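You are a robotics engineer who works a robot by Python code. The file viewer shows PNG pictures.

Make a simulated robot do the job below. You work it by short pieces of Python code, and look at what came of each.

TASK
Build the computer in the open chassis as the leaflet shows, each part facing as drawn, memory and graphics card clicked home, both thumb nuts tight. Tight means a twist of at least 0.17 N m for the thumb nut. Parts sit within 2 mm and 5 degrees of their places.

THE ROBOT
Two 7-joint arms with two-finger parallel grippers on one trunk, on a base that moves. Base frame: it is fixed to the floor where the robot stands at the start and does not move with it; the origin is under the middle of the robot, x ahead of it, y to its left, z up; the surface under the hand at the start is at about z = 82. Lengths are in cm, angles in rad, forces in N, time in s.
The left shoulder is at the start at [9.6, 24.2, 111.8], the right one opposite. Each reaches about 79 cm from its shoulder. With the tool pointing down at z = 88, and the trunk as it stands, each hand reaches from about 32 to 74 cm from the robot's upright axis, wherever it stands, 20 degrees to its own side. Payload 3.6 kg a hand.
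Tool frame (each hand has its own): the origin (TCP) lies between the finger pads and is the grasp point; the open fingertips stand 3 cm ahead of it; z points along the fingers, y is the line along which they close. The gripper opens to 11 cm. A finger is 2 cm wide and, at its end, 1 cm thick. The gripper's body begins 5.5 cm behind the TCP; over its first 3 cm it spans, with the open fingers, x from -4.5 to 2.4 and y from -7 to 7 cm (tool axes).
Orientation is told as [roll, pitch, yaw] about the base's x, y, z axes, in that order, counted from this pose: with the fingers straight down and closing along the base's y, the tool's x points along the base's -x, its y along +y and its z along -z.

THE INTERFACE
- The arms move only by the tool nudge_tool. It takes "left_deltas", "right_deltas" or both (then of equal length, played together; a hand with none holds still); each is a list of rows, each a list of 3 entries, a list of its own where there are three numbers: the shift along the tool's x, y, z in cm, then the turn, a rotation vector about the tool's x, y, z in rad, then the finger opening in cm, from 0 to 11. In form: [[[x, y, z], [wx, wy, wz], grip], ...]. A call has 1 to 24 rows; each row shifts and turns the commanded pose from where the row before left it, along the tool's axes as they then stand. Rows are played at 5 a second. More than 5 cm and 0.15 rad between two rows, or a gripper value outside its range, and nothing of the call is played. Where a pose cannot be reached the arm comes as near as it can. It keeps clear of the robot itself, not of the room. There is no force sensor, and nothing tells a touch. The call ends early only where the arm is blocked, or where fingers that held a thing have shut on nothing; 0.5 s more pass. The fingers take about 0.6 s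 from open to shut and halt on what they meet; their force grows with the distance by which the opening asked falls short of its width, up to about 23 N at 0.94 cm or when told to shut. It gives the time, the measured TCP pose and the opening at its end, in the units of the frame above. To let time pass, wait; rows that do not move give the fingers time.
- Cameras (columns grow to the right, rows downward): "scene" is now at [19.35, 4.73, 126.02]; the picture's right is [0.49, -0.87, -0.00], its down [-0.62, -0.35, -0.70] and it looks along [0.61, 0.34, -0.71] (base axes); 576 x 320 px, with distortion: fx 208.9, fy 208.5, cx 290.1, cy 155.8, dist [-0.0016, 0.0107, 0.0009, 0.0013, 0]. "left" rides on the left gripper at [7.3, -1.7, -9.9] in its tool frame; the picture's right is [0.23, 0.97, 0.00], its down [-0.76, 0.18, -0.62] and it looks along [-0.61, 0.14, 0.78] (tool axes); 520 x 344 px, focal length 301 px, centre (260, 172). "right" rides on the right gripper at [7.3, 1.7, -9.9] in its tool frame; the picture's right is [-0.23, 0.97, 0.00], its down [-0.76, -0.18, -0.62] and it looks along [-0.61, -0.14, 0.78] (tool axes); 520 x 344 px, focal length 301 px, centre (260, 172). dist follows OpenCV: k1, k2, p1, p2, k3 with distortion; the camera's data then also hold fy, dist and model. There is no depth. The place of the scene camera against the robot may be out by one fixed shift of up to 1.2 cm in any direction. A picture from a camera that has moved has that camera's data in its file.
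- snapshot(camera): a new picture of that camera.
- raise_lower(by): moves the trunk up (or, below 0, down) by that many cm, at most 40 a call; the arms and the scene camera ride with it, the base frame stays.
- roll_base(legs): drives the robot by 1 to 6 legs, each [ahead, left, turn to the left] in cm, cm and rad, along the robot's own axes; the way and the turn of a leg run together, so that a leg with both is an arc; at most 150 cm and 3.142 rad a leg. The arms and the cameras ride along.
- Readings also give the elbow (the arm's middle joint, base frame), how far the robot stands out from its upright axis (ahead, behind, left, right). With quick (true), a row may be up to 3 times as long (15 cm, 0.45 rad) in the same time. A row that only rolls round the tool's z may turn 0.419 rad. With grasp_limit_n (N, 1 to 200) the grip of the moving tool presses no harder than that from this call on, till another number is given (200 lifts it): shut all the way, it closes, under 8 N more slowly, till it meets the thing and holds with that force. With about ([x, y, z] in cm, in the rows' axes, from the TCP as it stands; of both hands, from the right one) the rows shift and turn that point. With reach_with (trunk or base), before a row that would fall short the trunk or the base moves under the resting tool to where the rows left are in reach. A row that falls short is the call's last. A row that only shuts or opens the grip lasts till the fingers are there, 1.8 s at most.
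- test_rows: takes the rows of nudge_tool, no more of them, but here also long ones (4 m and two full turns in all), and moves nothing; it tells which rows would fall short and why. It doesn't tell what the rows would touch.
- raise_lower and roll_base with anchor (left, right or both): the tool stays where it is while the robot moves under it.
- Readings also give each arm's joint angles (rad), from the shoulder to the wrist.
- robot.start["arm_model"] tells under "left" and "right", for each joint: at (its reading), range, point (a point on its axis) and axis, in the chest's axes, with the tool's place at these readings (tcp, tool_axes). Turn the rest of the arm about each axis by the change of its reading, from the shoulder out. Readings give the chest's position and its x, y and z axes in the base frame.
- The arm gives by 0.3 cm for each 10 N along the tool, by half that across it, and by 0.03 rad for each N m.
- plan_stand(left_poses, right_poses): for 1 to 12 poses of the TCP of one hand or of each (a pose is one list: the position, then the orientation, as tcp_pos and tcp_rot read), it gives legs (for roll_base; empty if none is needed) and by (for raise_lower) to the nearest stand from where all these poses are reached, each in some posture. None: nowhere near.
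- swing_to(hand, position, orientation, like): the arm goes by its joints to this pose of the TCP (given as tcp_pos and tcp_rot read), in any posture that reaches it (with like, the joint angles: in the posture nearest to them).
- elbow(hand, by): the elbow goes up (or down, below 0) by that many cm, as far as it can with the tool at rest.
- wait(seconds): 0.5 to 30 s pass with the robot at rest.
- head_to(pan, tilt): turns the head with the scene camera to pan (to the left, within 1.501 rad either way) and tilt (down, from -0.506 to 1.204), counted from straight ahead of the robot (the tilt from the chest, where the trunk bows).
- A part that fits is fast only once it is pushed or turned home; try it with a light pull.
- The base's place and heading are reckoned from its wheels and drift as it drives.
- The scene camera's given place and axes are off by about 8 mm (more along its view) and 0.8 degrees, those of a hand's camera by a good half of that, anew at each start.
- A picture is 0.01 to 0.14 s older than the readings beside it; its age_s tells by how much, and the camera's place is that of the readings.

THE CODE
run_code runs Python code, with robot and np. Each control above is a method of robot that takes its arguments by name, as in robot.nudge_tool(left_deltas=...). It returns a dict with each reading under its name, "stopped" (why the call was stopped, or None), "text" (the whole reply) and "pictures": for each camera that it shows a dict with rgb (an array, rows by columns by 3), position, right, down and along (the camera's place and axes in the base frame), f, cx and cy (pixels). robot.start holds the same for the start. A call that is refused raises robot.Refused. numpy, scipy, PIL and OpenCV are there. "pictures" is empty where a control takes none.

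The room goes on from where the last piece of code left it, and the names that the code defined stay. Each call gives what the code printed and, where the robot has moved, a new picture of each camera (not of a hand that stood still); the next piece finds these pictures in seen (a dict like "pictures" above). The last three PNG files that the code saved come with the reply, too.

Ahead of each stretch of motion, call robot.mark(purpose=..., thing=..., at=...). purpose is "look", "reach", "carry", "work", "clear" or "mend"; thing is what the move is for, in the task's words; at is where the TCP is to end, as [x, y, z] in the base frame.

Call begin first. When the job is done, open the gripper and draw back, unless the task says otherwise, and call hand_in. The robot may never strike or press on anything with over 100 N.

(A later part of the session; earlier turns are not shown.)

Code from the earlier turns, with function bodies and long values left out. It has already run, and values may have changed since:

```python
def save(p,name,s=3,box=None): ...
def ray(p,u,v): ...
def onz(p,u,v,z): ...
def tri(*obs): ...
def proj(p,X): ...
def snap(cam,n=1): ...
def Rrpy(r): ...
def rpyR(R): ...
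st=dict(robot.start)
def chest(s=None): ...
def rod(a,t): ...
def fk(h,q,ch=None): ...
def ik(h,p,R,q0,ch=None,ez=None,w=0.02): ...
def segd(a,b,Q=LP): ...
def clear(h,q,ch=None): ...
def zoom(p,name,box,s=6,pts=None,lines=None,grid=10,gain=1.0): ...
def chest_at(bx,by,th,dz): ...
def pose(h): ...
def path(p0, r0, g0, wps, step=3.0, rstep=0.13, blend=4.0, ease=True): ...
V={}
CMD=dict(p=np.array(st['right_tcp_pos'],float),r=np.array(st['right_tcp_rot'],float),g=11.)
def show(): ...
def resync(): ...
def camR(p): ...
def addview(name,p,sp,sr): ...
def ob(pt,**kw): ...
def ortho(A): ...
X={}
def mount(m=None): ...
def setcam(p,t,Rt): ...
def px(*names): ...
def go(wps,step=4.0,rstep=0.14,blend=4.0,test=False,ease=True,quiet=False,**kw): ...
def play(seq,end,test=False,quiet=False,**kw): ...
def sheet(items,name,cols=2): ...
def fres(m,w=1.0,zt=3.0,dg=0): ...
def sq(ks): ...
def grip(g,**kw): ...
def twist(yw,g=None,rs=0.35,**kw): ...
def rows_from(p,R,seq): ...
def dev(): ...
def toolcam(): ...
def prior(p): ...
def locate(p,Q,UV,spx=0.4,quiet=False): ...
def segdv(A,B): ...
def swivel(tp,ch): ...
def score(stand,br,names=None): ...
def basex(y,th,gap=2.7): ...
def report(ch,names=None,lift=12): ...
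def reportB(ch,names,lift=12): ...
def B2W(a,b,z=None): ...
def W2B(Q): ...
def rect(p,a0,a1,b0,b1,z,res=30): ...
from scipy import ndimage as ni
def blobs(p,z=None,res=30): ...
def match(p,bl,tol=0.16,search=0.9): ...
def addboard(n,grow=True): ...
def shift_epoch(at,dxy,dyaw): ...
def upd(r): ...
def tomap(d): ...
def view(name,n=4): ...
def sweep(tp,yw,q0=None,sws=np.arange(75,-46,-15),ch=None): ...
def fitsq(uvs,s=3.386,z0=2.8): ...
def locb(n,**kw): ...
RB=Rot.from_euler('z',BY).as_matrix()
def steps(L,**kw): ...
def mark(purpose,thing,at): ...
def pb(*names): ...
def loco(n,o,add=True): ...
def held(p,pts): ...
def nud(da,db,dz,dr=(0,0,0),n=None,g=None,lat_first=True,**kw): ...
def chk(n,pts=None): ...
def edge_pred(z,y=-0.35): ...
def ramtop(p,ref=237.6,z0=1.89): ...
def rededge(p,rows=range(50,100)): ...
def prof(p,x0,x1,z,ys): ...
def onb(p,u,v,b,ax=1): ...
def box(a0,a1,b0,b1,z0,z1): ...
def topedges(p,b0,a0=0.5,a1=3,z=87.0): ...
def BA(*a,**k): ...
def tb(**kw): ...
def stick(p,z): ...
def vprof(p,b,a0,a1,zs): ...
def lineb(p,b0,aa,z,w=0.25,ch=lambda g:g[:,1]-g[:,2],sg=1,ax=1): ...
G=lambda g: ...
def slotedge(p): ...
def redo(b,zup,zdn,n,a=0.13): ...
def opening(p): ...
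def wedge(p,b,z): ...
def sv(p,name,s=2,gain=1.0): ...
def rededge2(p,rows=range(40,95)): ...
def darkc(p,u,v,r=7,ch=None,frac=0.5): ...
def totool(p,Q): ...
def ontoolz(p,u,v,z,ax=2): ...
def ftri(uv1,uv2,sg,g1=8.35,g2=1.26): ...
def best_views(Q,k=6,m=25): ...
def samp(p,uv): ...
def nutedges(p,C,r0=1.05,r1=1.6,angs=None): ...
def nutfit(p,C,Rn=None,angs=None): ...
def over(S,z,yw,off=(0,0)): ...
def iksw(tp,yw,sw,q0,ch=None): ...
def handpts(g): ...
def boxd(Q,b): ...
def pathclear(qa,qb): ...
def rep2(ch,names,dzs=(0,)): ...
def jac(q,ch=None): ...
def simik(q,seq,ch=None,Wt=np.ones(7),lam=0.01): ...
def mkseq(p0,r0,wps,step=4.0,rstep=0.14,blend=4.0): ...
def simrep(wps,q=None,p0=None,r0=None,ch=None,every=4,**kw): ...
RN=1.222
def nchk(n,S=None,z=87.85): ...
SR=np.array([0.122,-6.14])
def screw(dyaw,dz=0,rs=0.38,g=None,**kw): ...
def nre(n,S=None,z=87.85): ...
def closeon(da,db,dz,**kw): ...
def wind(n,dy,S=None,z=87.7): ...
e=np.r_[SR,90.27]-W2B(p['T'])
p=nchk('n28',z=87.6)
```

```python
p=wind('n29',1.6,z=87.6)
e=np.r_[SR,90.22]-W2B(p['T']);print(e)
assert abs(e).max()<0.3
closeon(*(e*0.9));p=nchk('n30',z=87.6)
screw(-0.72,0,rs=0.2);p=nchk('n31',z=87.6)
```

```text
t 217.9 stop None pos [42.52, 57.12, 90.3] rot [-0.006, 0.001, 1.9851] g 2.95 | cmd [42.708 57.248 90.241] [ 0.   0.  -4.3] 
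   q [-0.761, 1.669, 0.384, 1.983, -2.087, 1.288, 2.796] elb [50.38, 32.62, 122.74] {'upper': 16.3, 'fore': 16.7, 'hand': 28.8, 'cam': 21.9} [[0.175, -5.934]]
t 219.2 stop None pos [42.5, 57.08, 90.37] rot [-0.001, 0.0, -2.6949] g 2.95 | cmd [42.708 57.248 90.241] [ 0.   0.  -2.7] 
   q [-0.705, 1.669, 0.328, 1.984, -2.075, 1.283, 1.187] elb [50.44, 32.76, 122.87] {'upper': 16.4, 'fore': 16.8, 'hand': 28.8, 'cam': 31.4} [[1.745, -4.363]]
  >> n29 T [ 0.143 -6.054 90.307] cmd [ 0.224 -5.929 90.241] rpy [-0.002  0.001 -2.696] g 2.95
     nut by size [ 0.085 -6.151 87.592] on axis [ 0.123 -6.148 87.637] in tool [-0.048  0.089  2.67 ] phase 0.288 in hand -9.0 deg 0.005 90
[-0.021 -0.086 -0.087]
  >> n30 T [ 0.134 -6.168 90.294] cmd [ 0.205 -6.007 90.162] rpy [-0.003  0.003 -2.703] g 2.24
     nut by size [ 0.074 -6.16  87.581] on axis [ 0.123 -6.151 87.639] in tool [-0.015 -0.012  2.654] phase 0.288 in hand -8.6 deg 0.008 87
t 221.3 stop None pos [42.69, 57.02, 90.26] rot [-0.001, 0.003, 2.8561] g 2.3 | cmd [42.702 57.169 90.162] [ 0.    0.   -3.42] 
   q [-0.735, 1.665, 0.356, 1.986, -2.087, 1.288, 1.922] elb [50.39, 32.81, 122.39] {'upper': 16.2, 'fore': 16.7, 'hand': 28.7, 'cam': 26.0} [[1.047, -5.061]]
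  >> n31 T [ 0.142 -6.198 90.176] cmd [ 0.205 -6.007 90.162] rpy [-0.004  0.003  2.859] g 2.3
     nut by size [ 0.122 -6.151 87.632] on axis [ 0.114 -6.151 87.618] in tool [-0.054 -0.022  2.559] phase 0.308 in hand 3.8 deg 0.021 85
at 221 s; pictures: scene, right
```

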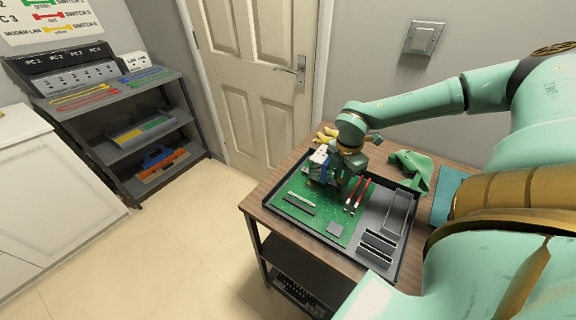

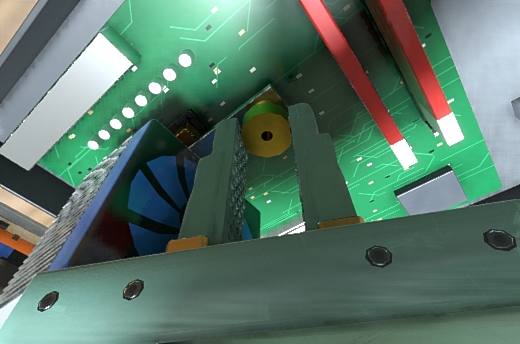

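```python
NB=W2B(X['nutB']);print(NB,[(k,W2B(X[k]).round(1).tolist()) for k in X if k.startswith(('gpu','psu','d1','d2'))])
c=W2B(CMD['p'])
wpB=[(B2W(c[0],c[1]-0.2,92.2),-3.42,2.9),(B2W(2,-11,97),-3.55,3.6),(B2W(14,-40,98),-4.25,3.6),(B2W(NB[0]+0.1,NB[1],96.5),-4.35,3.6),(B2W(NB[0]+0.1,NB[1],94.6),-4.35,3.6)]
qB=simrep(wpB,blend=2,every=3)
qB2=simrep([(B2W(NB[0]+0.1,NB[1],87.4),-4.35,3.6)],qB,wpB[-1][0],[0,0,-4.35])
wpL=[(B2W(NB[0]+0.1,NB[1],97.5),-4.35,0),(B2W(12,-25,102),-2.6,0),(B2W(3,3,103),-0.4,0),(B2W(0.2,6.8,100),0,0),(B2W(0.2,6.3,92.1),0.15,0)]
qL=simrep(wpL,qB2,B2W(NB[0]+0.1,NB[1],87.4),[0,0,-4.35],blend=2)
_=simrep([(B2W(0.2,6.3,90.4),-4.5,0)],qL,wpL[-1][0],[0,0,0.15],every=8)
```

```text
[ 15.87  -45.486  84.741] [('gpu_fr', [24.3, -66.1, 90.7]), ('gpu_br', [27.2, -66.3, 90.7]), ('gpu_fl', [24.4, -51.1, 90.7]), ('d2_bl', [10.9, -65.1, 92.5]), ('d2_br', [11.0, -72.0, 92.5]), ('d1_bl', [6.2, -65.1, 92.5]), ('psu_br', [19.0, -42.7, 90.6]), ('psu_bl', [19.1, -38.7, 90.6]), ('psu_fl', [4.1, -38.3, 90.6])]
   2 [  2.4 -12.1  97. ] [-0.74  1.22  0.81  2.12 -2.46  1.99  1.54] [ 8.4  8.5 23.1 19.6] 0.0
   5 [  7.  -23.1  97.4] [-0.96  0.9   1.16  2.09 -2.57  2.12  1.35] [ 6.9  6.3 14.6 13.2] 0.0
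   8 [ 11.6 -34.1  97.8] [-1.06  0.72  1.36  1.91 -2.56  2.12  1.22] [10.1  6.9 13.3 15.1] 0.0
   11 [ 15.8 -45.   96.4] [-1.08  0.66  1.43  1.57 -2.55  2.05  1.1 ] [11.5  6.6 17.7 17.8] 0.01
   12 [ 16.  -45.5  94.6] [-1.04  0.65  1.39  1.54 -2.57  2.01  1.1 ] [11.   5.3 17.9 18.1] 0.0
   min clear [ 6.4  5.3 12.6 13.2] max err 0.01
   1 [ 16.  -45.5  87.4] [-0.88  0.62  1.24  1.44 -2.62  1.86  1.11] [ 9.3  0.2 17.9 20.3] 0.0
   min clear [ 9.3  0.2 17.9 18.9] max err 0.00
   3 [ 15.6 -43.5  97.9] [-1.13  0.68  1.45  1.62 -2.51  2.06  0.99] [11.9  8.  17.5 18.8] 0.0
   7 [ 14.3 -37.1  99.3] [-1.15  0.75  1.43  1.77 -2.48  2.08  0.65] [11.3  9.  16.1 21.1] 0.0
   11 [ 13.1 -30.7 100.7] [-1.15  0.86  1.42  1.87 -2.46  2.11  0.3 ] [10.5  9.8 15.4 22.3] 0.0
   15 [ 11.7 -24.3 102. ] [-1.15  1.    1.4   1.92 -2.42  2.11 -0.05] [10.6 10.6 17.1 24.6] 0.0
   19 [  9.5 -17.3 102.3] [-1.15  1.17  1.34  1.95 -2.35  2.05 -0.35] [12.  12.  20.8 28.6] 0.0
   23 [  7.3 -10.4 102.5] [-1.15  1.38  1.29  1.93 -2.26  1.96 -0.68] [13.8 14.2 26.1 34. ] 0.0
   27 [  5.1  -3.4 102.8] [-1.15  1.6   1.24  1.84 -2.17  1.87 -1.04] [15.8 16.7 32.1 39.3] 0.0
   31 [  2.7   3.3 102.6] [-1.15  1.83  1.18  1.71 -2.05  1.76 -1.45] [19.1 20.6 38.4 43.6] 0.0
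   35 [ 0.2  6.4 94. ] [-1.15  2.04  0.85  1.63 -1.82  1.32 -1.69] [21.8 24.1 41.3 43.3] 0.0
   36 [ 0.2  6.3 92.1] [-1.15  2.07  0.77  1.61 -1.76  1.22 -1.7 ] [22.3 24.7 41.2 42.9] 0.0
   min clear [ 9.7  1.5 15.3 18.1] max err 0.00
   7 [ 0.2  6.3 91.7] [-1.15  2.08  0.75  1.6  -1.75  1.2  -0.67] [22.4 24.9 41.2 48.3] 0.0
   15 [ 0.2  6.3 91.3] [-1.15  2.09  0.74  1.6  -1.73  1.18  0.43] [22.5 25.  41.2 47.3] 0.0
   23 [ 0.2  6.3 90.9] [-1.15  2.1   0.72  1.59 -1.72  1.15  1.53] [22.6 25.2 41.2 40.4] 0.0
   31 [ 0.2  6.3 90.5] [-1.15  2.11  0.7   1.59 -1.7   1.13  2.63] [22.8 25.4 41.2 34.3] 0.0
   34 [ 0.2  6.3 90.4] [-1.15  2.12  0.69  1.59 -1.7   1.12  2.97] [22.8 25.5 41.2 34. ] 0.0
   min clear [22.3 24.7 41.2 34. ] max err 0.00
at 221 s; pictures: none, as the robot has not moved
```

```python
mark('clear','thumb nut',CMD['p'])
grip(2.9)
r=upd(robot.elbow(hand='right',by=12));print(r['text'][-300:] if r['stopped'] else '');show()
p=nchk('n32',z=87.6)
qB=simrep(wpB,blend=2,every=3)
qB2=simrep([(B2W(NB[0]+0.1,NB[1],87.4),-4.35,3.6)],qB,wpB[-1][0],[0,0,-4.35])
qL=simrep(wpL,qB2,B2W(NB[0]+0.1,NB[1],87.4),[0,0,-4.35],blend=2)
_=simrep([(B2W(0.2,6.3,90.4),-4.5,0)],qL,wpL[-1][0],[0,0,0.15],every=8)
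```

```text
t 222.0 stop None pos [42.64, 56.86, 89.98] rot [-0.003, 0.005, 2.8661] g 2.87 | cmd [42.702 57.169 90.162] [ 0.    0.   -3.42] 
   q [-0.737, 1.667, 0.356, 1.986, -2.087, 1.285, 1.916] elb [50.33, 32.52, 122.83] {'upper': 16.3, 'fore': 16.7, 'hand': 28.7, 'cam': 26.1} [[1.047, -5.061]]

t 223.6 stop None pos [42.63, 56.89, 89.99] rot [-0.005, 0.005, 2.8661] g 2.87 | cmd [42.702 57.169 90.162] [ 0.    0.   -3.42] 
   q [-0.62, 2.234, -0.19, 1.984, -1.484, 0.55, 2.107] elb [45.27, 42.88, 134.62] {'upper': 26.4, 'fore': 26.6, 'hand': 28.7, 'cam': 26.1} [[1.047, -5.061]]
  >> n32 T [ 0.143 -6.154 90.119] cmd [ 0.205 -6.007 90.162] rpy [-0.006  0.003  2.865] g 2.87
     nut by size [ 0.103 -6.148 87.604] on axis [ 0.129 -6.13  87.599] in tool [-0.03  -0.002  2.52 ] phase 0.306 in hand 3.4 deg 0.007 86
   2 [  2.4 -12.1  97. ] [-0.12  2.26 -0.59  2.11 -1.34  0.65  1.93] [27.7 24.4 23.1 19.6] 0.0
   5 [  7.  -23.1  97.4] [ 0.2   2.28 -1.11  2.09 -1.18  0.59  1.76] [27.9 17.4 14.6 13.2] 0.0
   8 [ 11.6 -34.1  97.8] [ 0.48  2.3  -1.51  1.9  -0.99  0.67  1.49] [27.8 16.5 13.3 15.1] 0.0
   11 [ 15.8 -45.   96.4] [ 0.73  2.25 -1.84  1.57 -0.85  0.81  1.25] [26.3 19.  17.7 17.8] 0.01
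   12 [ 16.  -45.5  94.6] [ 0.76  2.2  -1.89  1.54 -0.84  0.78  1.25] [25.5 18.2 17.9 18.1] 0.0
   min clear [25.5 15.9 12.6 13.2] max err 0.01
   1 [ 16.  -45.5  87.4] [ 0.91  2.04 -2.09  1.44 -0.78  0.65  1.26] [21.6 14.9 17.9 20.3] 0.0
   min clear [21.6 14.9 17.9 18.9] max err 0.00
   3 [ 15.6 -43.5  97.9] [ 0.71  2.28 -1.77  1.62 -0.91  0.84  1.15] [26.9 19.7 17.5 18.8] 0.0
   7 [ 14.3 -37.1  99.3] [ 0.66  2.31 -1.59  1.77 -1.08  0.86  0.88] [27.5 19.7 16.1 21.1] 0.0
   11 [ 13.1 -30.7 100.7] [ 0.61  2.3  -1.39  1.86 -1.22  0.92  0.57] [27.5 20.  15.4 22.3] 0.0
   15 [ 11.7 -24.3 102. ] [ 0.56  2.25 -1.18  1.92 -1.34  1.01  0.24] [27.1 21.8 17.1 24.6] 0.0
   19 [  9.5 -17.3 102.3] [ 0.47  2.15 -0.93  1.95 -1.46  1.11 -0.08] [26.1 23.9 20.8 28.6] 0.0
   23 [  7.3 -10.4 102.5] [ 0.29  2.02 -0.6   1.92 -1.59  1.25 -0.46] [24.5 25.6 26.1 34. ] 0.0
   27 [  5.1  -3.4 102.8] [-0.14  1.94 -0.07  1.84 -1.68  1.38 -0.89] [23.2 25.9 32.1 39.3] 0.0
   31 [  2.7   3.3 102.6] [-0.55  2.1   0.29  1.71 -1.54  1.3  -1.36] [25.4 29.3 38.4 43.6] 0.0
   35 [ 0.2  6.4 94. ] [-0.92  2.2   0.44  1.62 -1.5   1.06 -1.67] [25.4 29.2 41.3 43.3] 0.0
   36 [ 0.2  6.3 92.1] [-0.98  2.21  0.45  1.6  -1.51  1.01 -1.69] [25.1 28.8 41.2 42.9] 0.0
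   min clear [22.8 15.7 15.4 18.1] max err 0.00
   7 [ 0.2  6.3 91.7] [-0.98  2.22  0.43  1.6  -1.48  0.99 -0.66] [25.3 29.1 41.2 48.3] 0.0
   15 [ 0.2  6.3 91.3] [-0.98  2.25  0.4   1.59 -1.44  0.95  0.43] [25.5 29.5 41.2 47.3] 0.0
   23 [ 0.2  6.3 90.9] [-0.98  2.28  0.36  1.59 -1.39  0.9   1.52] [26.  30.2 41.2 40.4] 0.0
   31 [ 0.2  6.3 90.5] [-0.97  2.33  0.29  1.58 -1.3   0.84  2.6 ] [26.6 31.3 41.2 34.3] 0.0
   34 [ 0.2  6.3 90.4] [-0.96  2.35  0.26  1.58 -1.26  0.81  2.93] [26.8 31.7 41.2 34. ] 0.0
   min clear [25.1 28.8 41.2 34. ] max err 0.00
at 224 s; pictures: scene, right
```

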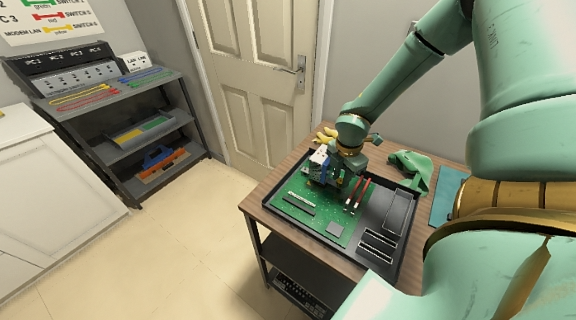

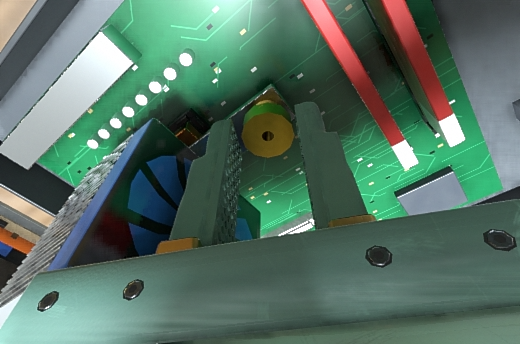

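```python
mark('reach','second thumb nut',B2W(NB[0],NB[1],87.35))
wpB=[(B2W(c[0],c[1]-0.15,92.6),-3.42,2.9),(B2W(2.5,-11,96.5),-3.55,3.6),(B2W(15,-41,97),-4.25,3.6),(B2W(NB[0]+0.1,NB[1]+0.1,96.3),-4.35,3.6),(B2W(NB[0]+0.1,NB[1]+0.1,94.4),-4.35,3.6)]
go(wpB,step=3.5,blend=1.2)
p=view('m1');print(W2B(p['T']),rpyR(p['RT']))
C,R,ph,e,k=nutfit(p,onz(p,*darkc(p,*proj(p,[X['nutB']])[0],7,ch=0),84.8),RN);print(W2B(C),ph,e,k,totool(p,C))
zoom(p,'a.png',(0,0,520,344),2,pts=[X[k] for k in('nutB','psu_br','psu_bl','psu_fl','gpu_fl')],grid=50)
```

```text
t 227.1 stop None pos [64.04, 20.51, 94.32] rot [-0.001, -0.005, 1.9361] g 3.52 | cmd [64.43  20.739 94.4  ] [ 0.    0.   -4.35] 
   q [0.757, 2.206, -1.906, 1.548, -0.808, 0.757, 1.225] elb [44.99, 17.7, 135.1] {'upper': 25.5, 'fore': 17.8, 'hand': 17.6, 'cam': 17.8} [[3.142, -4.363]]
[ 15.619 -45.605  94.361] [-0.002 -0.004  1.936]
[ 15.705 -45.525  85.026] 0.2577679748424106 0.005948400272161487 90 [-0.02  -0.081  9.335]
at 227 s; pictures: scene, right, a.png
```

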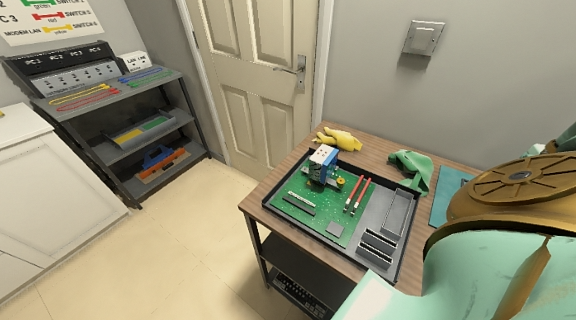

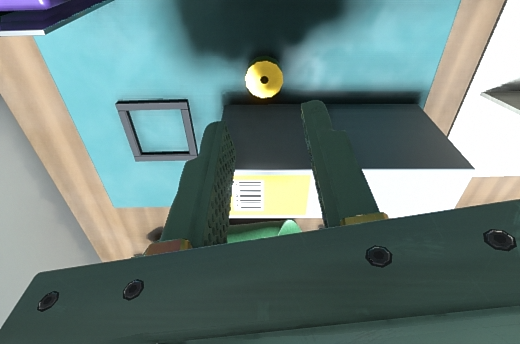

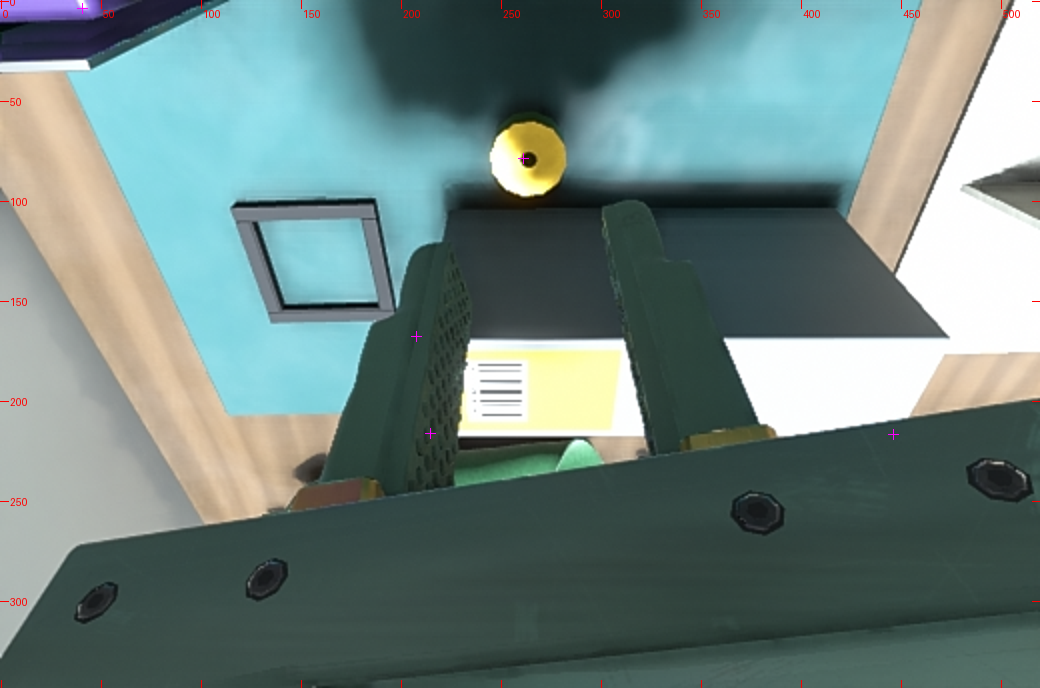

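```python
c=W2B(CMD['p'])
go([(B2W(c[0]+0.05,c[1]+0.05,c[2]-6.85),-4.35,3.2)],step=2.2)
p=view('m2');C2,R,ph,e,k=nutfit(p,onz(p,*darkc(p,*proj(p,[C])[0],10,ch=0),84.9),RN);print(W2B(p['T']),W2B(C2),ph,e,k,totool(p,C2))
zoom(p,'a.png',(205,70,325,170),8,gain=1.2)
```

```text
t 228.3 stop None pos [64.33, 20.6, 87.53] rot [-0.001, -0.005, 1.9381] g 3.22 | cmd [64.471 20.796 87.55 ] [ 0.    0.   -4.35] 
   q [0.88, 2.037, -2.087, 1.442, -0.726, 0.635, 1.218] elb [47.28, 18.91, 129.76] {'upper': 21.8, 'fore': 15.0, 'hand': 17.8, 'cam': 20.3} [[2.793, -4.363]]
[ 15.864 -45.502  87.497] [ 15.747 -45.495  84.845] 0.25245445074607675 0.008375652449283759 90 [-0.017  0.117  2.652]
at 228 s; pictures: scene, right, a.png
```

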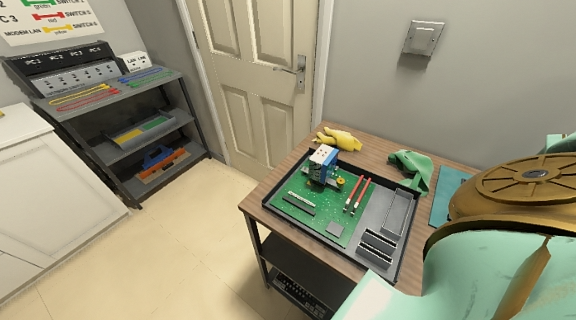

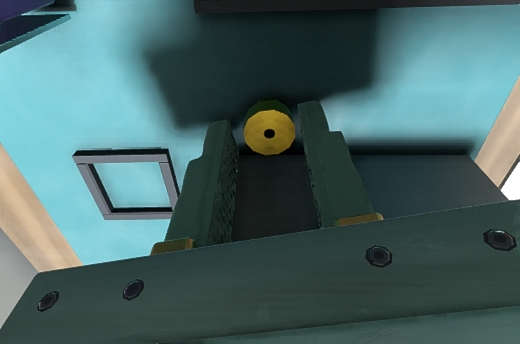

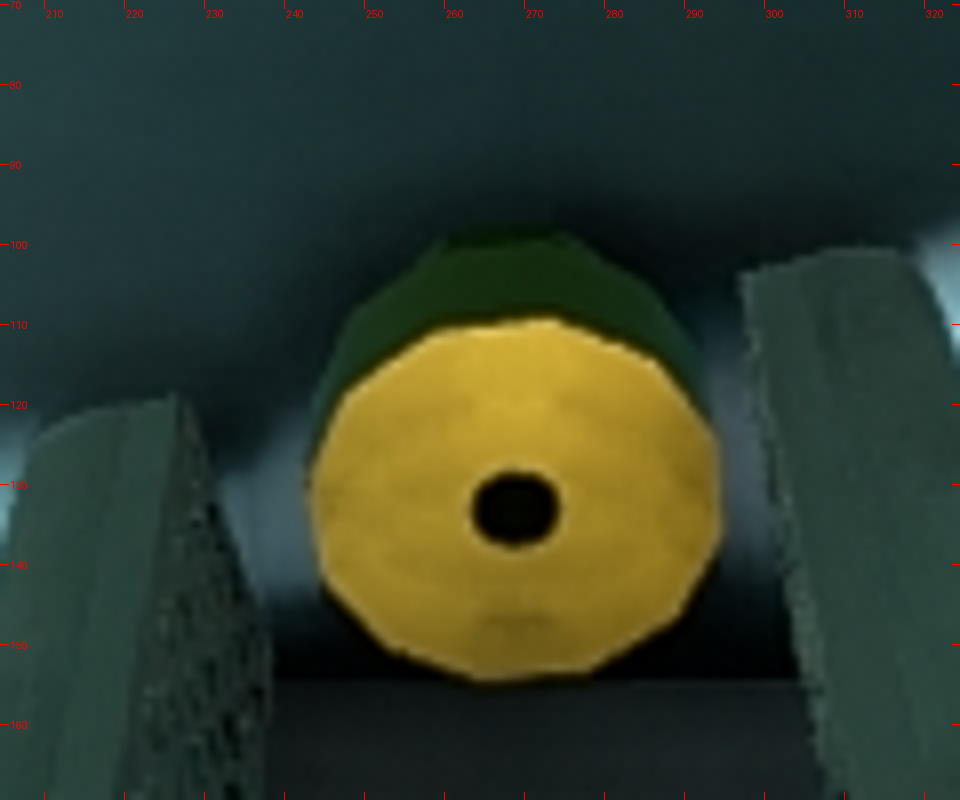

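```python
closeon(-0.08,0,-0.08)
p=view('m3');uvm=darkc(p,266.5,133,10,ch=0);C3,R,ph,e,k=nutfit(p,onz(p,*uvm,84.85),RN);print(st['right_gripper_width'],uvm,totool(p,C3),e,k)
assert 2.1<st['right_gripper_width']<2.55
h=totool(p,C3);NUT=np.array([h,h+[0,0,2.25]])
SL=np.array([0.125,6.25])
mark('carry','second thumb nut',B2W(*SL,90.5))
c=W2B(CMD['p'])
wpL=[(B2W(c[0],c[1]-0.1,97.8),-4.3,0),(B2W(12,-25,101),-2.7,0),(B2W(3,3,103),-0.4,0),(B2W(0.2,7.0,101),0,0),(B2W(0.2,6.5,94),0.15,0),(B2W(0.2,6.38,92.1),0.15,0)]
_=simrep(wpL,blend=2,every=50)
go(wpL,step=3,rstep=0.148,blend=2)
p=chk('m4',NUT);print(darkc(p,*uvm,9,ch=0));zoom(p,'a.png',(0,0,520,344),2,pts=[X['studL']],grid=50)
```

```text
2.25 (np.float64(266.21), np.float64(133.78)) [-0.079 -0.018  2.749] 0.01135854115491278 89
   36 [ 0.2  6.4 92.1] [-0.98  2.22  0.44  1.6  -1.49  1.   -1.69] [25.3 29.1 41.3 43. ] 0.0
   min clear [22.9 15.8 15.4 18.3] max err 0.01
t 237.1 stop None pos [40.53, 69.22, 92.09] rot [-0.002, 0.001, 0.1511] g 2.26 | cmd [40.76  69.403 92.1  ] [0.   0.   0.15] 
   q [-0.958, 2.231, 0.41, 1.618, -1.473, 0.981, -1.679] elb [44.34, 47.57, 129.51] {'upper': 25.4, 'fore': 29.3, 'hand': 40.9, 'cam': 42.6} [[4.712, -1.222]]
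   >> m4 T [-0.073  6.239 92.098] cmd [ 0.2   6.38 92.1 ] lag z -0.00 rpy [-0.001  0.001  0.152] g 2.26 
      [[0.0, 6.22, 89.35], [0.0, 6.21, 87.1]]
(np.float64(266.29), np.float64(133.84))
at 237 s; pictures: scene, right, a.png
```

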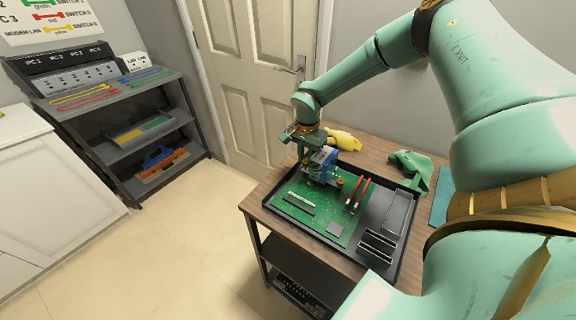

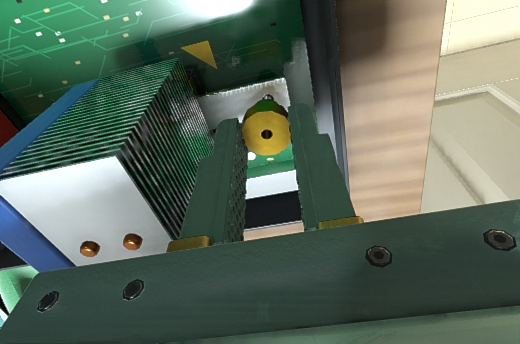

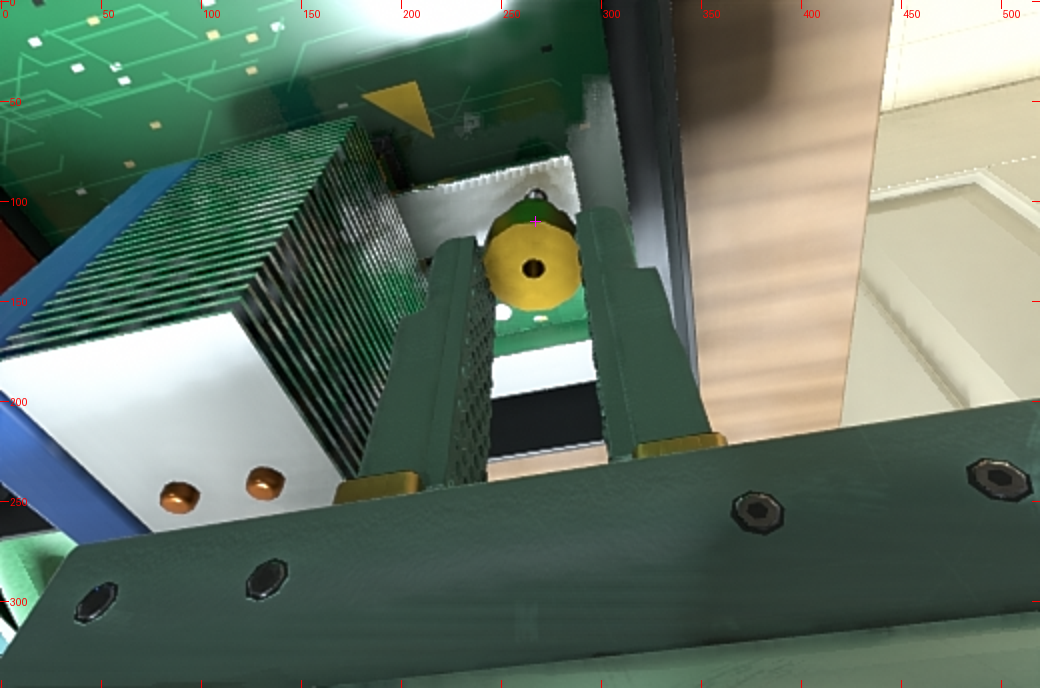

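```python
NUT=np.array([[-0.005,-0.015,2.62],[-0.005,-0.015,4.85]])
nud(0.18,0.02,-0.4,n=2,quiet=True)
p=locb('m5');print(W2B(p['T']),held(p,NUT));zoom(p,'a.png',(225,65,315,165),9,pts=[B2W(*SL,85.35),B2W(*SL,86.6)],gain=1.3)
```

```text
located [40.729 69.256 91.661] [-0.001 -0.     0.15 ] shift [ 0.02   0.014 -0.014] rms 0.31 n 15
[ 0.147  6.24  91.661] [[ 0.152  6.222 89.041]
 [ 0.153  6.219 86.811]]
at 238 s; pictures: scene, right, a.png
```

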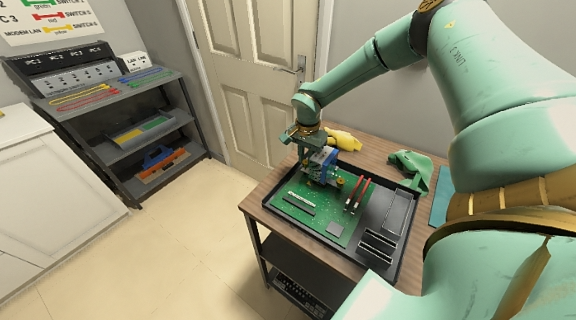

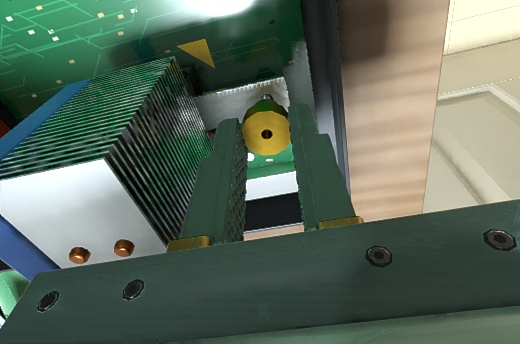

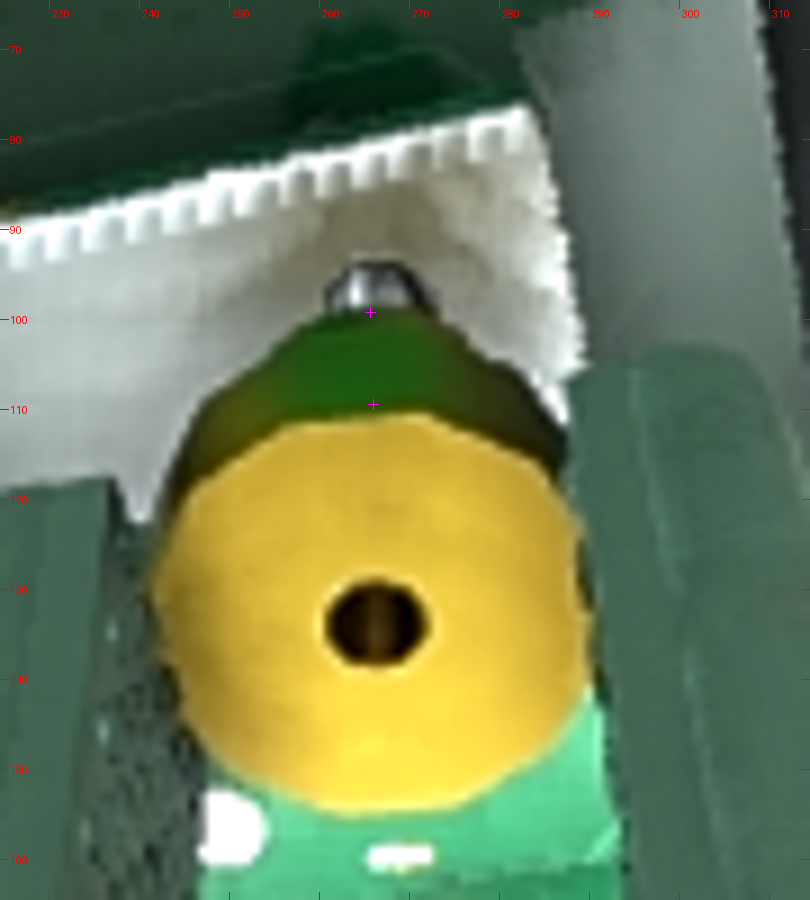

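```python
nud(-0.01,0.01,-0.7,n=2,quiet=True)
p=chk('m6',NUT);print(darkc(p,*uvm,9,ch=0))
```

```text
>> m6 T [ 0.134  6.276 91.046] cmd [ 0.37  6.41 91.  ] lag z 0.05 rpy [-0.001  0.001  0.15 ] g 2.26 
      [[0.14, 6.26, 88.43], [0.13, 6.25, 86.2]]
(np.float64(266.29), np.float64(133.85))
at 239 s; pictures: scene, right
```

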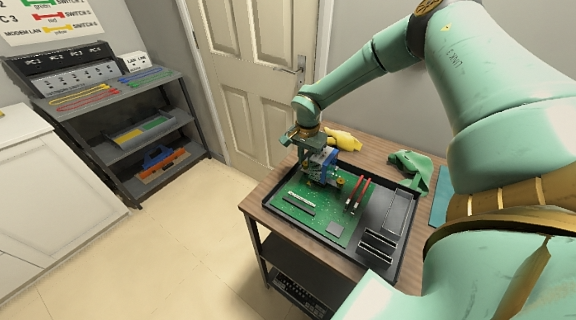

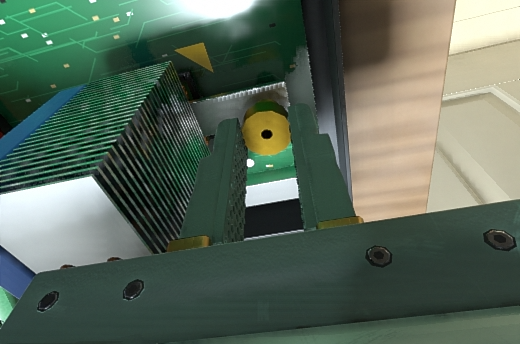

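```python
nud(0,0,-0.72,n=2,quiet=True)
p=nchk('m7',SL,87.9)
assert 90.4<p['T'][2]<90.7
mark('work','second thumb nut',B2W(*SL,90.25))
screw(-4.55,0,rs=0.418)
p=locb('m8');print(W2B(p['T']))
```

```text
>> m7 T [ 0.082  6.276 90.71 ] cmd [ 0.37  6.41 90.28] rpy [ 0.001 -0.001  0.151] g 2.26
     nut by size [ 0.136  6.256 87.973] on axis [ 0.127  6.26  87.966] in tool [-0.043 -0.018  2.744] phase 0.523 in hand -8.7 deg 0.019 87
Traceback (most recent call last):
  File "code181", line 3, in <module>
    assert 90.4<p['T'][2]<90.7
           ^^^^^^^^^^^^^^^^^^^
AssertionError
at 239 s; pictures: scene, right
```

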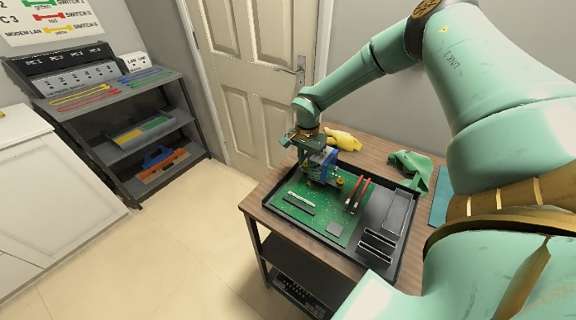

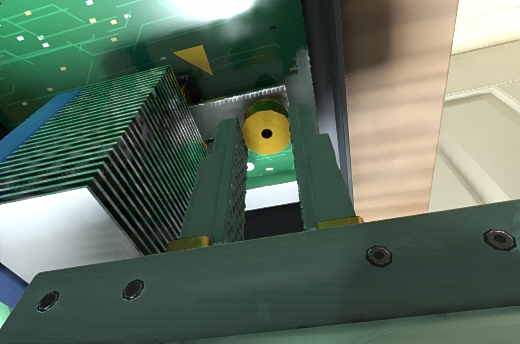

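```python
mark('work','second thumb nut',B2W(*SL,90.25))
screw(-4.55,0.1,rs=0.418)
p=locb('m8');print(W2B(p['T']));sv(p,'a.png')
```

```text
t 242.1 stop None pos [40.82, 69.3, 90.58] rot [-0.002, 0.0, 1.8861] g 2.26 | cmd [40.923 69.459 90.38 ] [ 0.   0.  -4.4] 
   q [-0.939, 2.4, 0.188, 1.588, -1.145, 0.752, 2.796] elb [41.44, 50.22, 131.83] {'upper': 27.6, 'fore': 33.1, 'hand': 41.1, 'cam': 33.9} [[0.349, -5.76]]
located [40.747 69.187 90.653] [-0.001 -0.     1.887] shift [-0.047 -0.041  0.024] rms 0.03 n 1
[ 0.153  6.169 90.653]
at 242 s; pictures: scene, right, a.png
```

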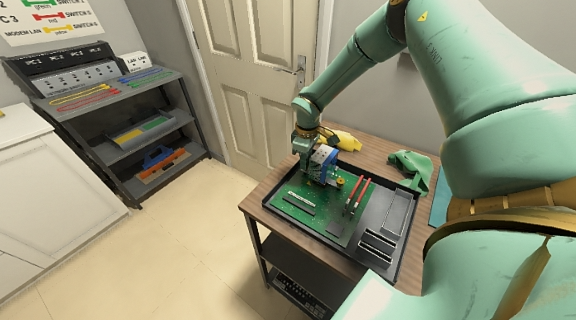

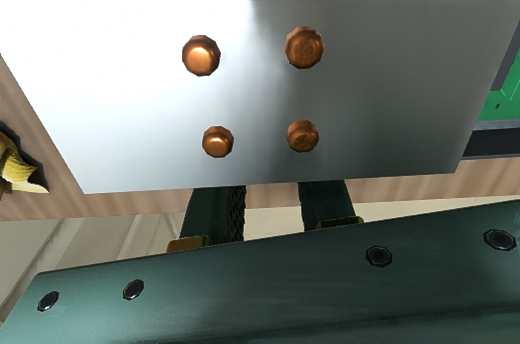

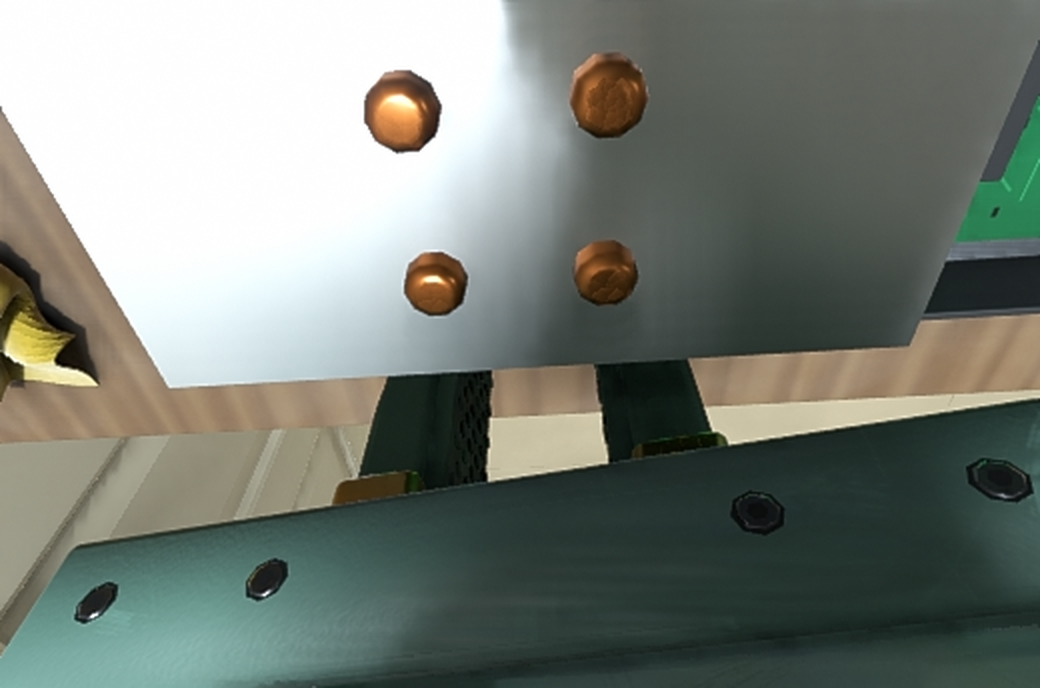

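```python
p=V['m8'];PU=[(201.5,56.5),(304.5,49),(218,143.5),(303,138)]
for z in(95.3,95.4,95.5,95.6):
    Q=np.array([W2B(onz(p,*uv,z)) for uv in PU]);print(z,np.round([np.linalg.norm(Q[i]-Q[j]) for i,j in((0,1),(2,3),(0,2),(1,3))],3),Q.mean(0))
for z in(95.2,95.3,95.4):print(z,W2B(onz(p,84.5,193,z)),W2B(onz(p,455,172.5,z)))
q=V['m7'];zoom(q,'a.png',(70,165,130,215),10)
print([W2B(onz(q,89,188,z)).round(2) for z in(95.2,95.3,95.4)])
```

```text
95.3 [1.68  1.685 1.705 1.693] [ 0.122  0.998 95.3  ]
95.4 [1.646 1.652 1.671 1.66 ] [ 0.117  0.95  95.4  ]
95.5 [1.613 1.618 1.637 1.626] [ 0.112  0.903 95.5  ]
95.6 [1.58  1.585 1.603 1.592] [ 0.107  0.855 95.6  ]
95.2 [ 4.299  3.041 95.2  ] [-4.048  3.047 95.2  ]
95.3 [ 4.213  2.954 95.3  ] [-3.972  2.96  95.3  ]
95.4 [ 4.127  2.868 95.4  ] [-3.895  2.873 95.4  ]
[array([-3.77,  2.84, 95.2 ]), array([-3.84,  2.93, 95.3 ]), array([-3.9 ,  3.03, 95.4 ])]
at 242 s; pictures: a.png
```

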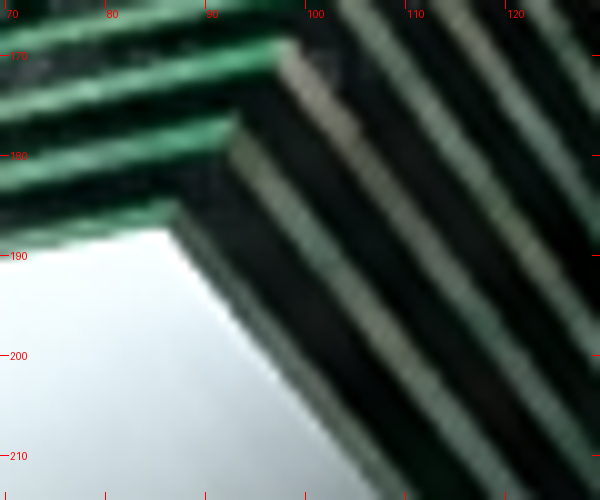

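```python
def wind2(n,dy,dz=0):
    r=upd(robot.nudge_tool(right_deltas=[[[0,0,0],[0,0,0],2.85]]));CMD['g']=2.85;assert 2.72<st['right_gripper_width']<3.02,st['right_gripper_width']
    screw(dy,dz,rs=0.418)
    p=locb(n);print('   T',W2B(p['T']),'cmd',W2B(CMD['p']));return p
p=wind2('m9',5.6)
sv(p,'a.png')
```

```text
t 246.4 stop None pos [40.74, 69.41, 90.25] rot [0.004, 0.001, 1.1961] g 2.82 | cmd [40.923 69.459 90.38 ] [0.  0.  1.2] 
   q [-1.037, 2.222, 0.456, 1.58, -1.487, 0.958, -2.726] elb [44.69, 47.8, 128.03] {'upper': 25.0, 'fore': 28.6, 'hand': 41.1, 'cam': 35.6} [[5.934, -0.175]]
Traceback (most recent call last):
  File "code44", line 5, in locb
    return locate(p,[X[k] for i,k in mt],[bl[i][1] for i,k in mt],**kw)
  File "code31", line 12, in locate
    s=least_squares(f,np.zeros(6),loss='soft_l1',f_scale=2);f(s.x)
  File "code31", line 11, in f
    setcam(p,t0+x[:3],Rot.from_rotvec(x[3:]).as_matrix()@R0_);return np.r_[(proj(p,Q)-UV).ravel()/spx,x[:3]/0.1,x[3:]/0.002]
                                                                            ~~~~^^^^^
  File "code2", line 20, in proj
    X=np.atleast_2d(np.array(X,float))-np.array(p['position'])
      ~~~~~~~~~~~~~~~~~~~~~~~~~~~~~~~~^~~~~~~~~~~~~~~~~~~~~~~~
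ValueError: operands could not be broadcast together with shapes (1,0) (3,)
at 246 s; pictures: scene, right
```

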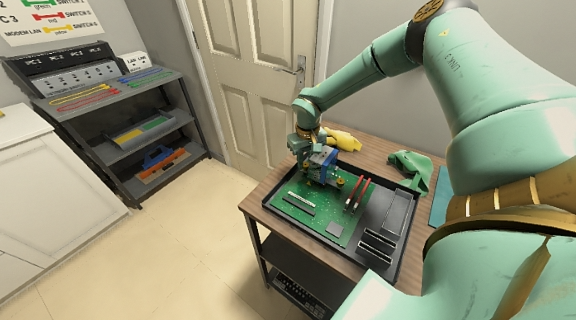

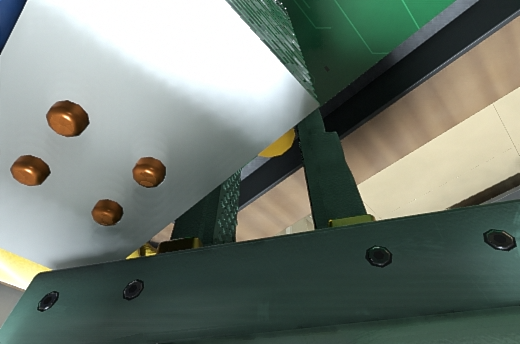

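```python
def pipes(p):
    I=p['rgb'];m=(I[...,0]>1.35*I[...,2]+8)&(I[...,0]>1.25*I[...,1]);m=ni.binary_fill_holes(ni.binary_closing(m,iterations=3));L,n=ni.label(m);o=[]
    for i in range(1,n+1):
        a=(L==i).sum()
        if 350<a<2000:v,u=ni.center_of_mass(L==i);o.append((u,v))
    return np.array(o)
pp=pipes(V['m8']);print(pp)
PIPE=np.array([onz(V['m8'],*uv,95.5)+RB@[-0.02,0.04,0] for uv in pp if uv[1]<180]);print(W2B(PIPE))
def locp(p):
    pp=pipes(p);pr=proj(p,PIPE);D=np.linalg.norm(pr[:,None]-pp[None],axis=2);ok=D.min(1)<25
    locate(p,PIPE[ok],pp[D.argmin(1)[ok]],spx=0.7);print('   T',W2B(p['T']),'cmd',W2B(CMD['p']));return p
p=locp(V['m9']);zoom(p,'a.png',(230,95,330,175),8,lines=[[B2W(SL[0]+1.25*np.cos(t),SL[1]+1.25*np.sin(t),87.91) for t in np.linspace(0,6.3,40)]])
```

```text
[[303.629  47.265]
 [200.133  55.958]
 [302.029 135.656]
 [217.266 141.302]]
[[-0.703  0.104 95.5  ]
 [ 0.916  0.113 95.5  ]
 [-0.697  1.704 95.5  ]
 [ 0.909  1.71  95.5  ]]
located [40.823 69.277 90.334] [0.004 0.001 1.198] shift [ 0.003 -0.081  0.127] rms 0.27 n 4
   T [ 0.242  6.246 90.334] cmd [ 0.37  6.41 90.38]
at 246 s; pictures: a.png
```

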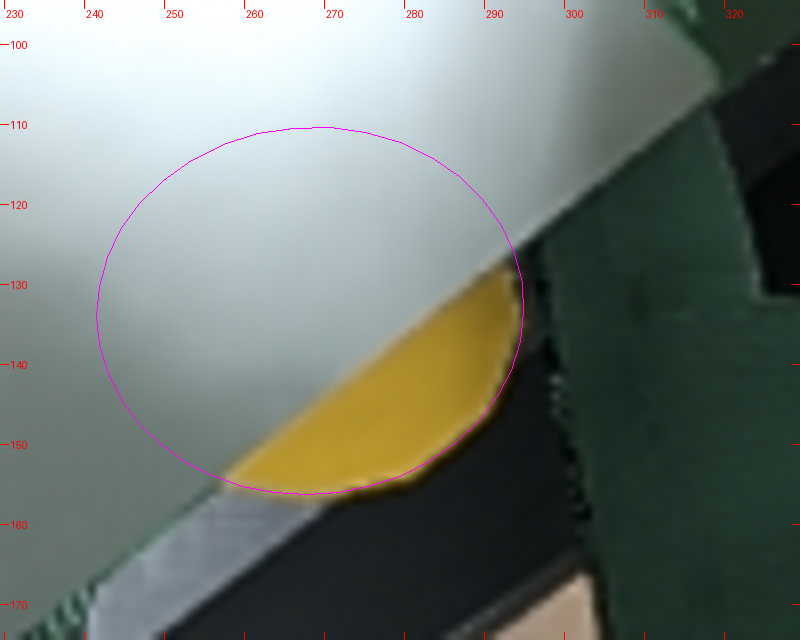

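```python
closeon(-0.06,0,0)
screw(-3.6,0,rs=0.418);p=nchk('m10',SL,87.87)
screw(-2.05,0,rs=0.418)
def wind2(n,dy,dz=0):
    r=upd(robot.nudge_tool(right_deltas=[[[0,0,0],[0,0,0],2.85]]));CMD['g']=2.85;assert 2.7<st['right_gripper_width']<3.02,st['right_gripper_width']
    screw(dy,dz,rs=0.418);return locp(view(n))
p=wind2('m11',5.65)
```

```text
t 249.4 stop None pos [40.72, 69.35, 90.25] rot [0.0, 0.003, -2.3999] g 2.27 | cmd [40.864 69.45  90.38 ] [ 0.   0.  -2.4] 
   q [-0.995, 2.285, 0.353, 1.587, -1.382, 0.88, 0.869] elb [43.68, 48.7, 129.29] {'upper': 25.9, 'fore': 30.2, 'hand': 41.0, 'cam': 45.0} [[2.269, -3.84]]
  >> m10 T [ 0.151  6.254 90.334] cmd [ 0.31  6.41 90.38] rpy [ 0.001  0.003 -2.399] g 2.27
     nut by size [ 0.079  6.231 87.781] on axis [ 0.125  6.251 87.84 ] in tool [-0.032 -0.013  2.494] phase 0.331 in hand 6.4 deg 0.013 87
t 250.9 stop None pos [40.66, 69.23, 90.28] rot [0.001, -0.004, 1.8301] g 2.27 | cmd [40.864 69.45  90.38 ] [ 0.    0.   -4.45] 
   q [-0.944, 2.386, 0.202, 1.592, -1.173, 0.754, 2.871] elb [41.73, 50.32, 131.35] {'upper': 27.3, 'fore': 32.7, 'hand': 41.0, 'cam': 33.8} [[0.349, -5.934]]
t 254.8 stop None pos [40.64, 69.21, 90.32] rot [-0.005, 0.001, 1.2081] g 2.85 | cmd [40.864 69.45  90.38 ] [0.  0.  1.2] 
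   q [-1.028, 2.227, 0.447, 1.592, -1.497, 0.958, -2.719] elb [44.57, 47.92, 128.4] {'upper': 25.0, 'fore': 28.7, 'hand': 41.0, 'cam': 35.5} [[5.76, -0.175]]
located [40.651 69.213 90.387] [-0.004  0.001  1.208] shift [0.003 0.024 0.057] rms 0.23 n 4
   T [ 0.063  6.21  90.387] cmd [ 0.31  6.41 90.38]
at 255 s; pictures: scene
```

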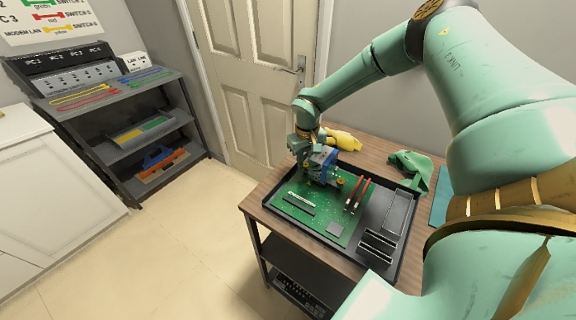

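```python
for n in('m12','m13'):
    closeon(0.02 if n=='m12' else 0,0.01 if n=='m12' else 0,0)
    screw(-5.65,0,rs=0.418)
    p=wind2(n,5.65);e=np.r_[SL,90.32]-W2B(p['T']);assert abs(e).max()<0.22
closeon(0,0,float(np.clip(90.28-p['T'][2],-0.1,0.1)))
screw(-3.6,0,rs=0.418);p=nchk('m14',SL,87.65)
```

```text
t 258.8 stop None pos [40.66, 69.3, 90.28] rot [-0.002, -0.005, 1.8351] g 2.25 | cmd [40.882 69.463 90.38 ] [ 0.    0.   -4.45] 
   q [-0.942, 2.37, 0.218, 1.595, -1.204, 0.77, 2.878] elb [42.03, 50.08, 131.06] {'upper': 27.1, 'fore': 32.3, 'hand': 40.8, 'cam': 33.7} [[0.349, -5.934]]
t 262.6 stop None pos [40.77, 69.08, 90.21] rot [-0.003, -0.001, 1.2011] g 2.84 | cmd [40.882 69.463 90.38 ] [0.  0.  1.2] 
   q [-1.037, 2.222, 0.459, 1.587, -1.503, 0.963, -2.717] elb [44.57, 47.76, 128.28] {'upper': 25.0, 'fore': 28.5, 'hand': 41.0, 'cam': 35.5} [[5.76, -0.175]]
located [40.722 69.214 90.324] [-0.004 -0.001  1.202] shift [-0.084  0.055  0.105] rms 0.27 n 4
   T [ 0.133  6.199 90.324] cmd [ 0.33  6.42 90.38]
t 266.6 stop None pos [40.83, 69.21, 90.32] rot [-0.006, 0.005, 1.8331] g 2.23 | cmd [40.882 69.463 90.38 ] [ 0.    0.   -4.45] 
   q [-0.956, 2.363, 0.241, 1.59, -1.237, 0.792, 2.892] elb [42.16, 49.78, 130.84] {'upper': 27.1, 'fore': 32.2, 'hand': 41.1, 'cam': 33.9} [[0.349, -5.934]]
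t 270.9 stop None pos [40.86, 69.2, 90.2] rot [-0.001, -0.001, 1.2021] g 2.84 | cmd [40.882 69.463 90.38 ] [0.  0.  1.2] 
   q [-1.031, 2.224, 0.454, 1.587, -1.496, 0.96, -2.723] elb [44.31, 47.75, 128.15] {'upper': 24.9, 'fore': 28.5, 'hand': 41.0, 'cam': 35.5} [[5.76, -0.175]]
located [40.752 69.276 90.268] [-0.001 -0.     1.203] shift [-0.04   0.046  0.062] rms 0.24 n 4
   T [ 0.172  6.256 90.268] cmd [ 0.33  6.42 90.38]
t 274.3 stop None pos [40.72, 69.31, 90.31] rot [-0.002, -0.001, -2.4029] g 2.23 | cmd [40.882 69.463 90.392] [ 0.   0.  -2.4] 
   q [-1.0, 2.271, 0.372, 1.587, -1.403, 0.895, 0.871] elb [44.06, 48.3, 129.29] {'upper': 25.7, 'fore': 29.9, 'hand': 41.0, 'cam': 45.1} [[2.269, -3.84]]
  >> m14 T [ 0.163  6.251 90.298] cmd [ 0.33   6.42  90.392] rpy [-0.002  0.    -2.4  ] g 2.23
     nut by size [ 0.103  6.239 87.61 ] on axis [ 0.126  6.248 87.634] in tool [-0.034 -0.014  2.664] phase 0.084 in hand -7.7 deg 0.009 83
at 274 s; pictures: scene, right
```

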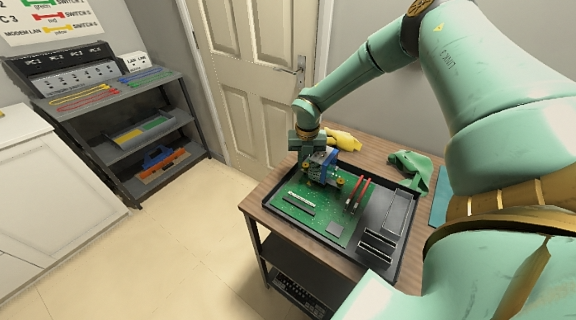

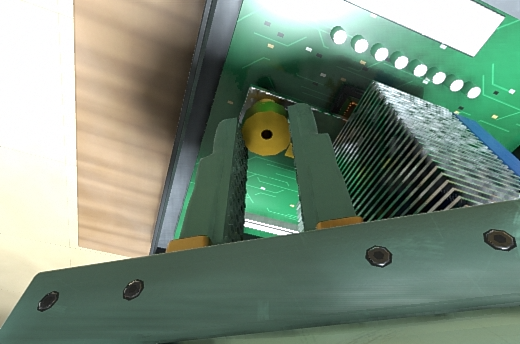

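```python
screw(-1.15,0,rs=0.25);p=nchk('m15',SL,87.62);zoom(p,'a.png',(205,70,325,170),8,gain=1.4)
```

```text
t 275.7 stop None pos [40.75, 69.32, 90.31] rot [0.0, 0.004, 2.7411] g 2.25 | cmd [40.882 69.463 90.392] [ 0.    0.   -3.55] 
   q [-0.976, 2.318, 0.304, 1.587, -1.323, 0.845, 2.0] elb [43.12, 49.36, 130.04] {'upper': 26.5, 'fore': 31.1, 'hand': 41.1, 'cam': 37.0} [[1.047, -4.887]]
  >> m15 T [ 0.174  6.21  90.304] cmd [ 0.33   6.42  90.392] rpy [0.    0.004 2.741] g 2.25
     nut by size [ 0.218  6.158 87.835] on axis [ 0.134  6.259 87.658] in tool [-0.071 -0.021  2.646] phase 0.032 in hand -5.2 deg 0.014 53
at 276 s; pictures: scene, right, a.png
```

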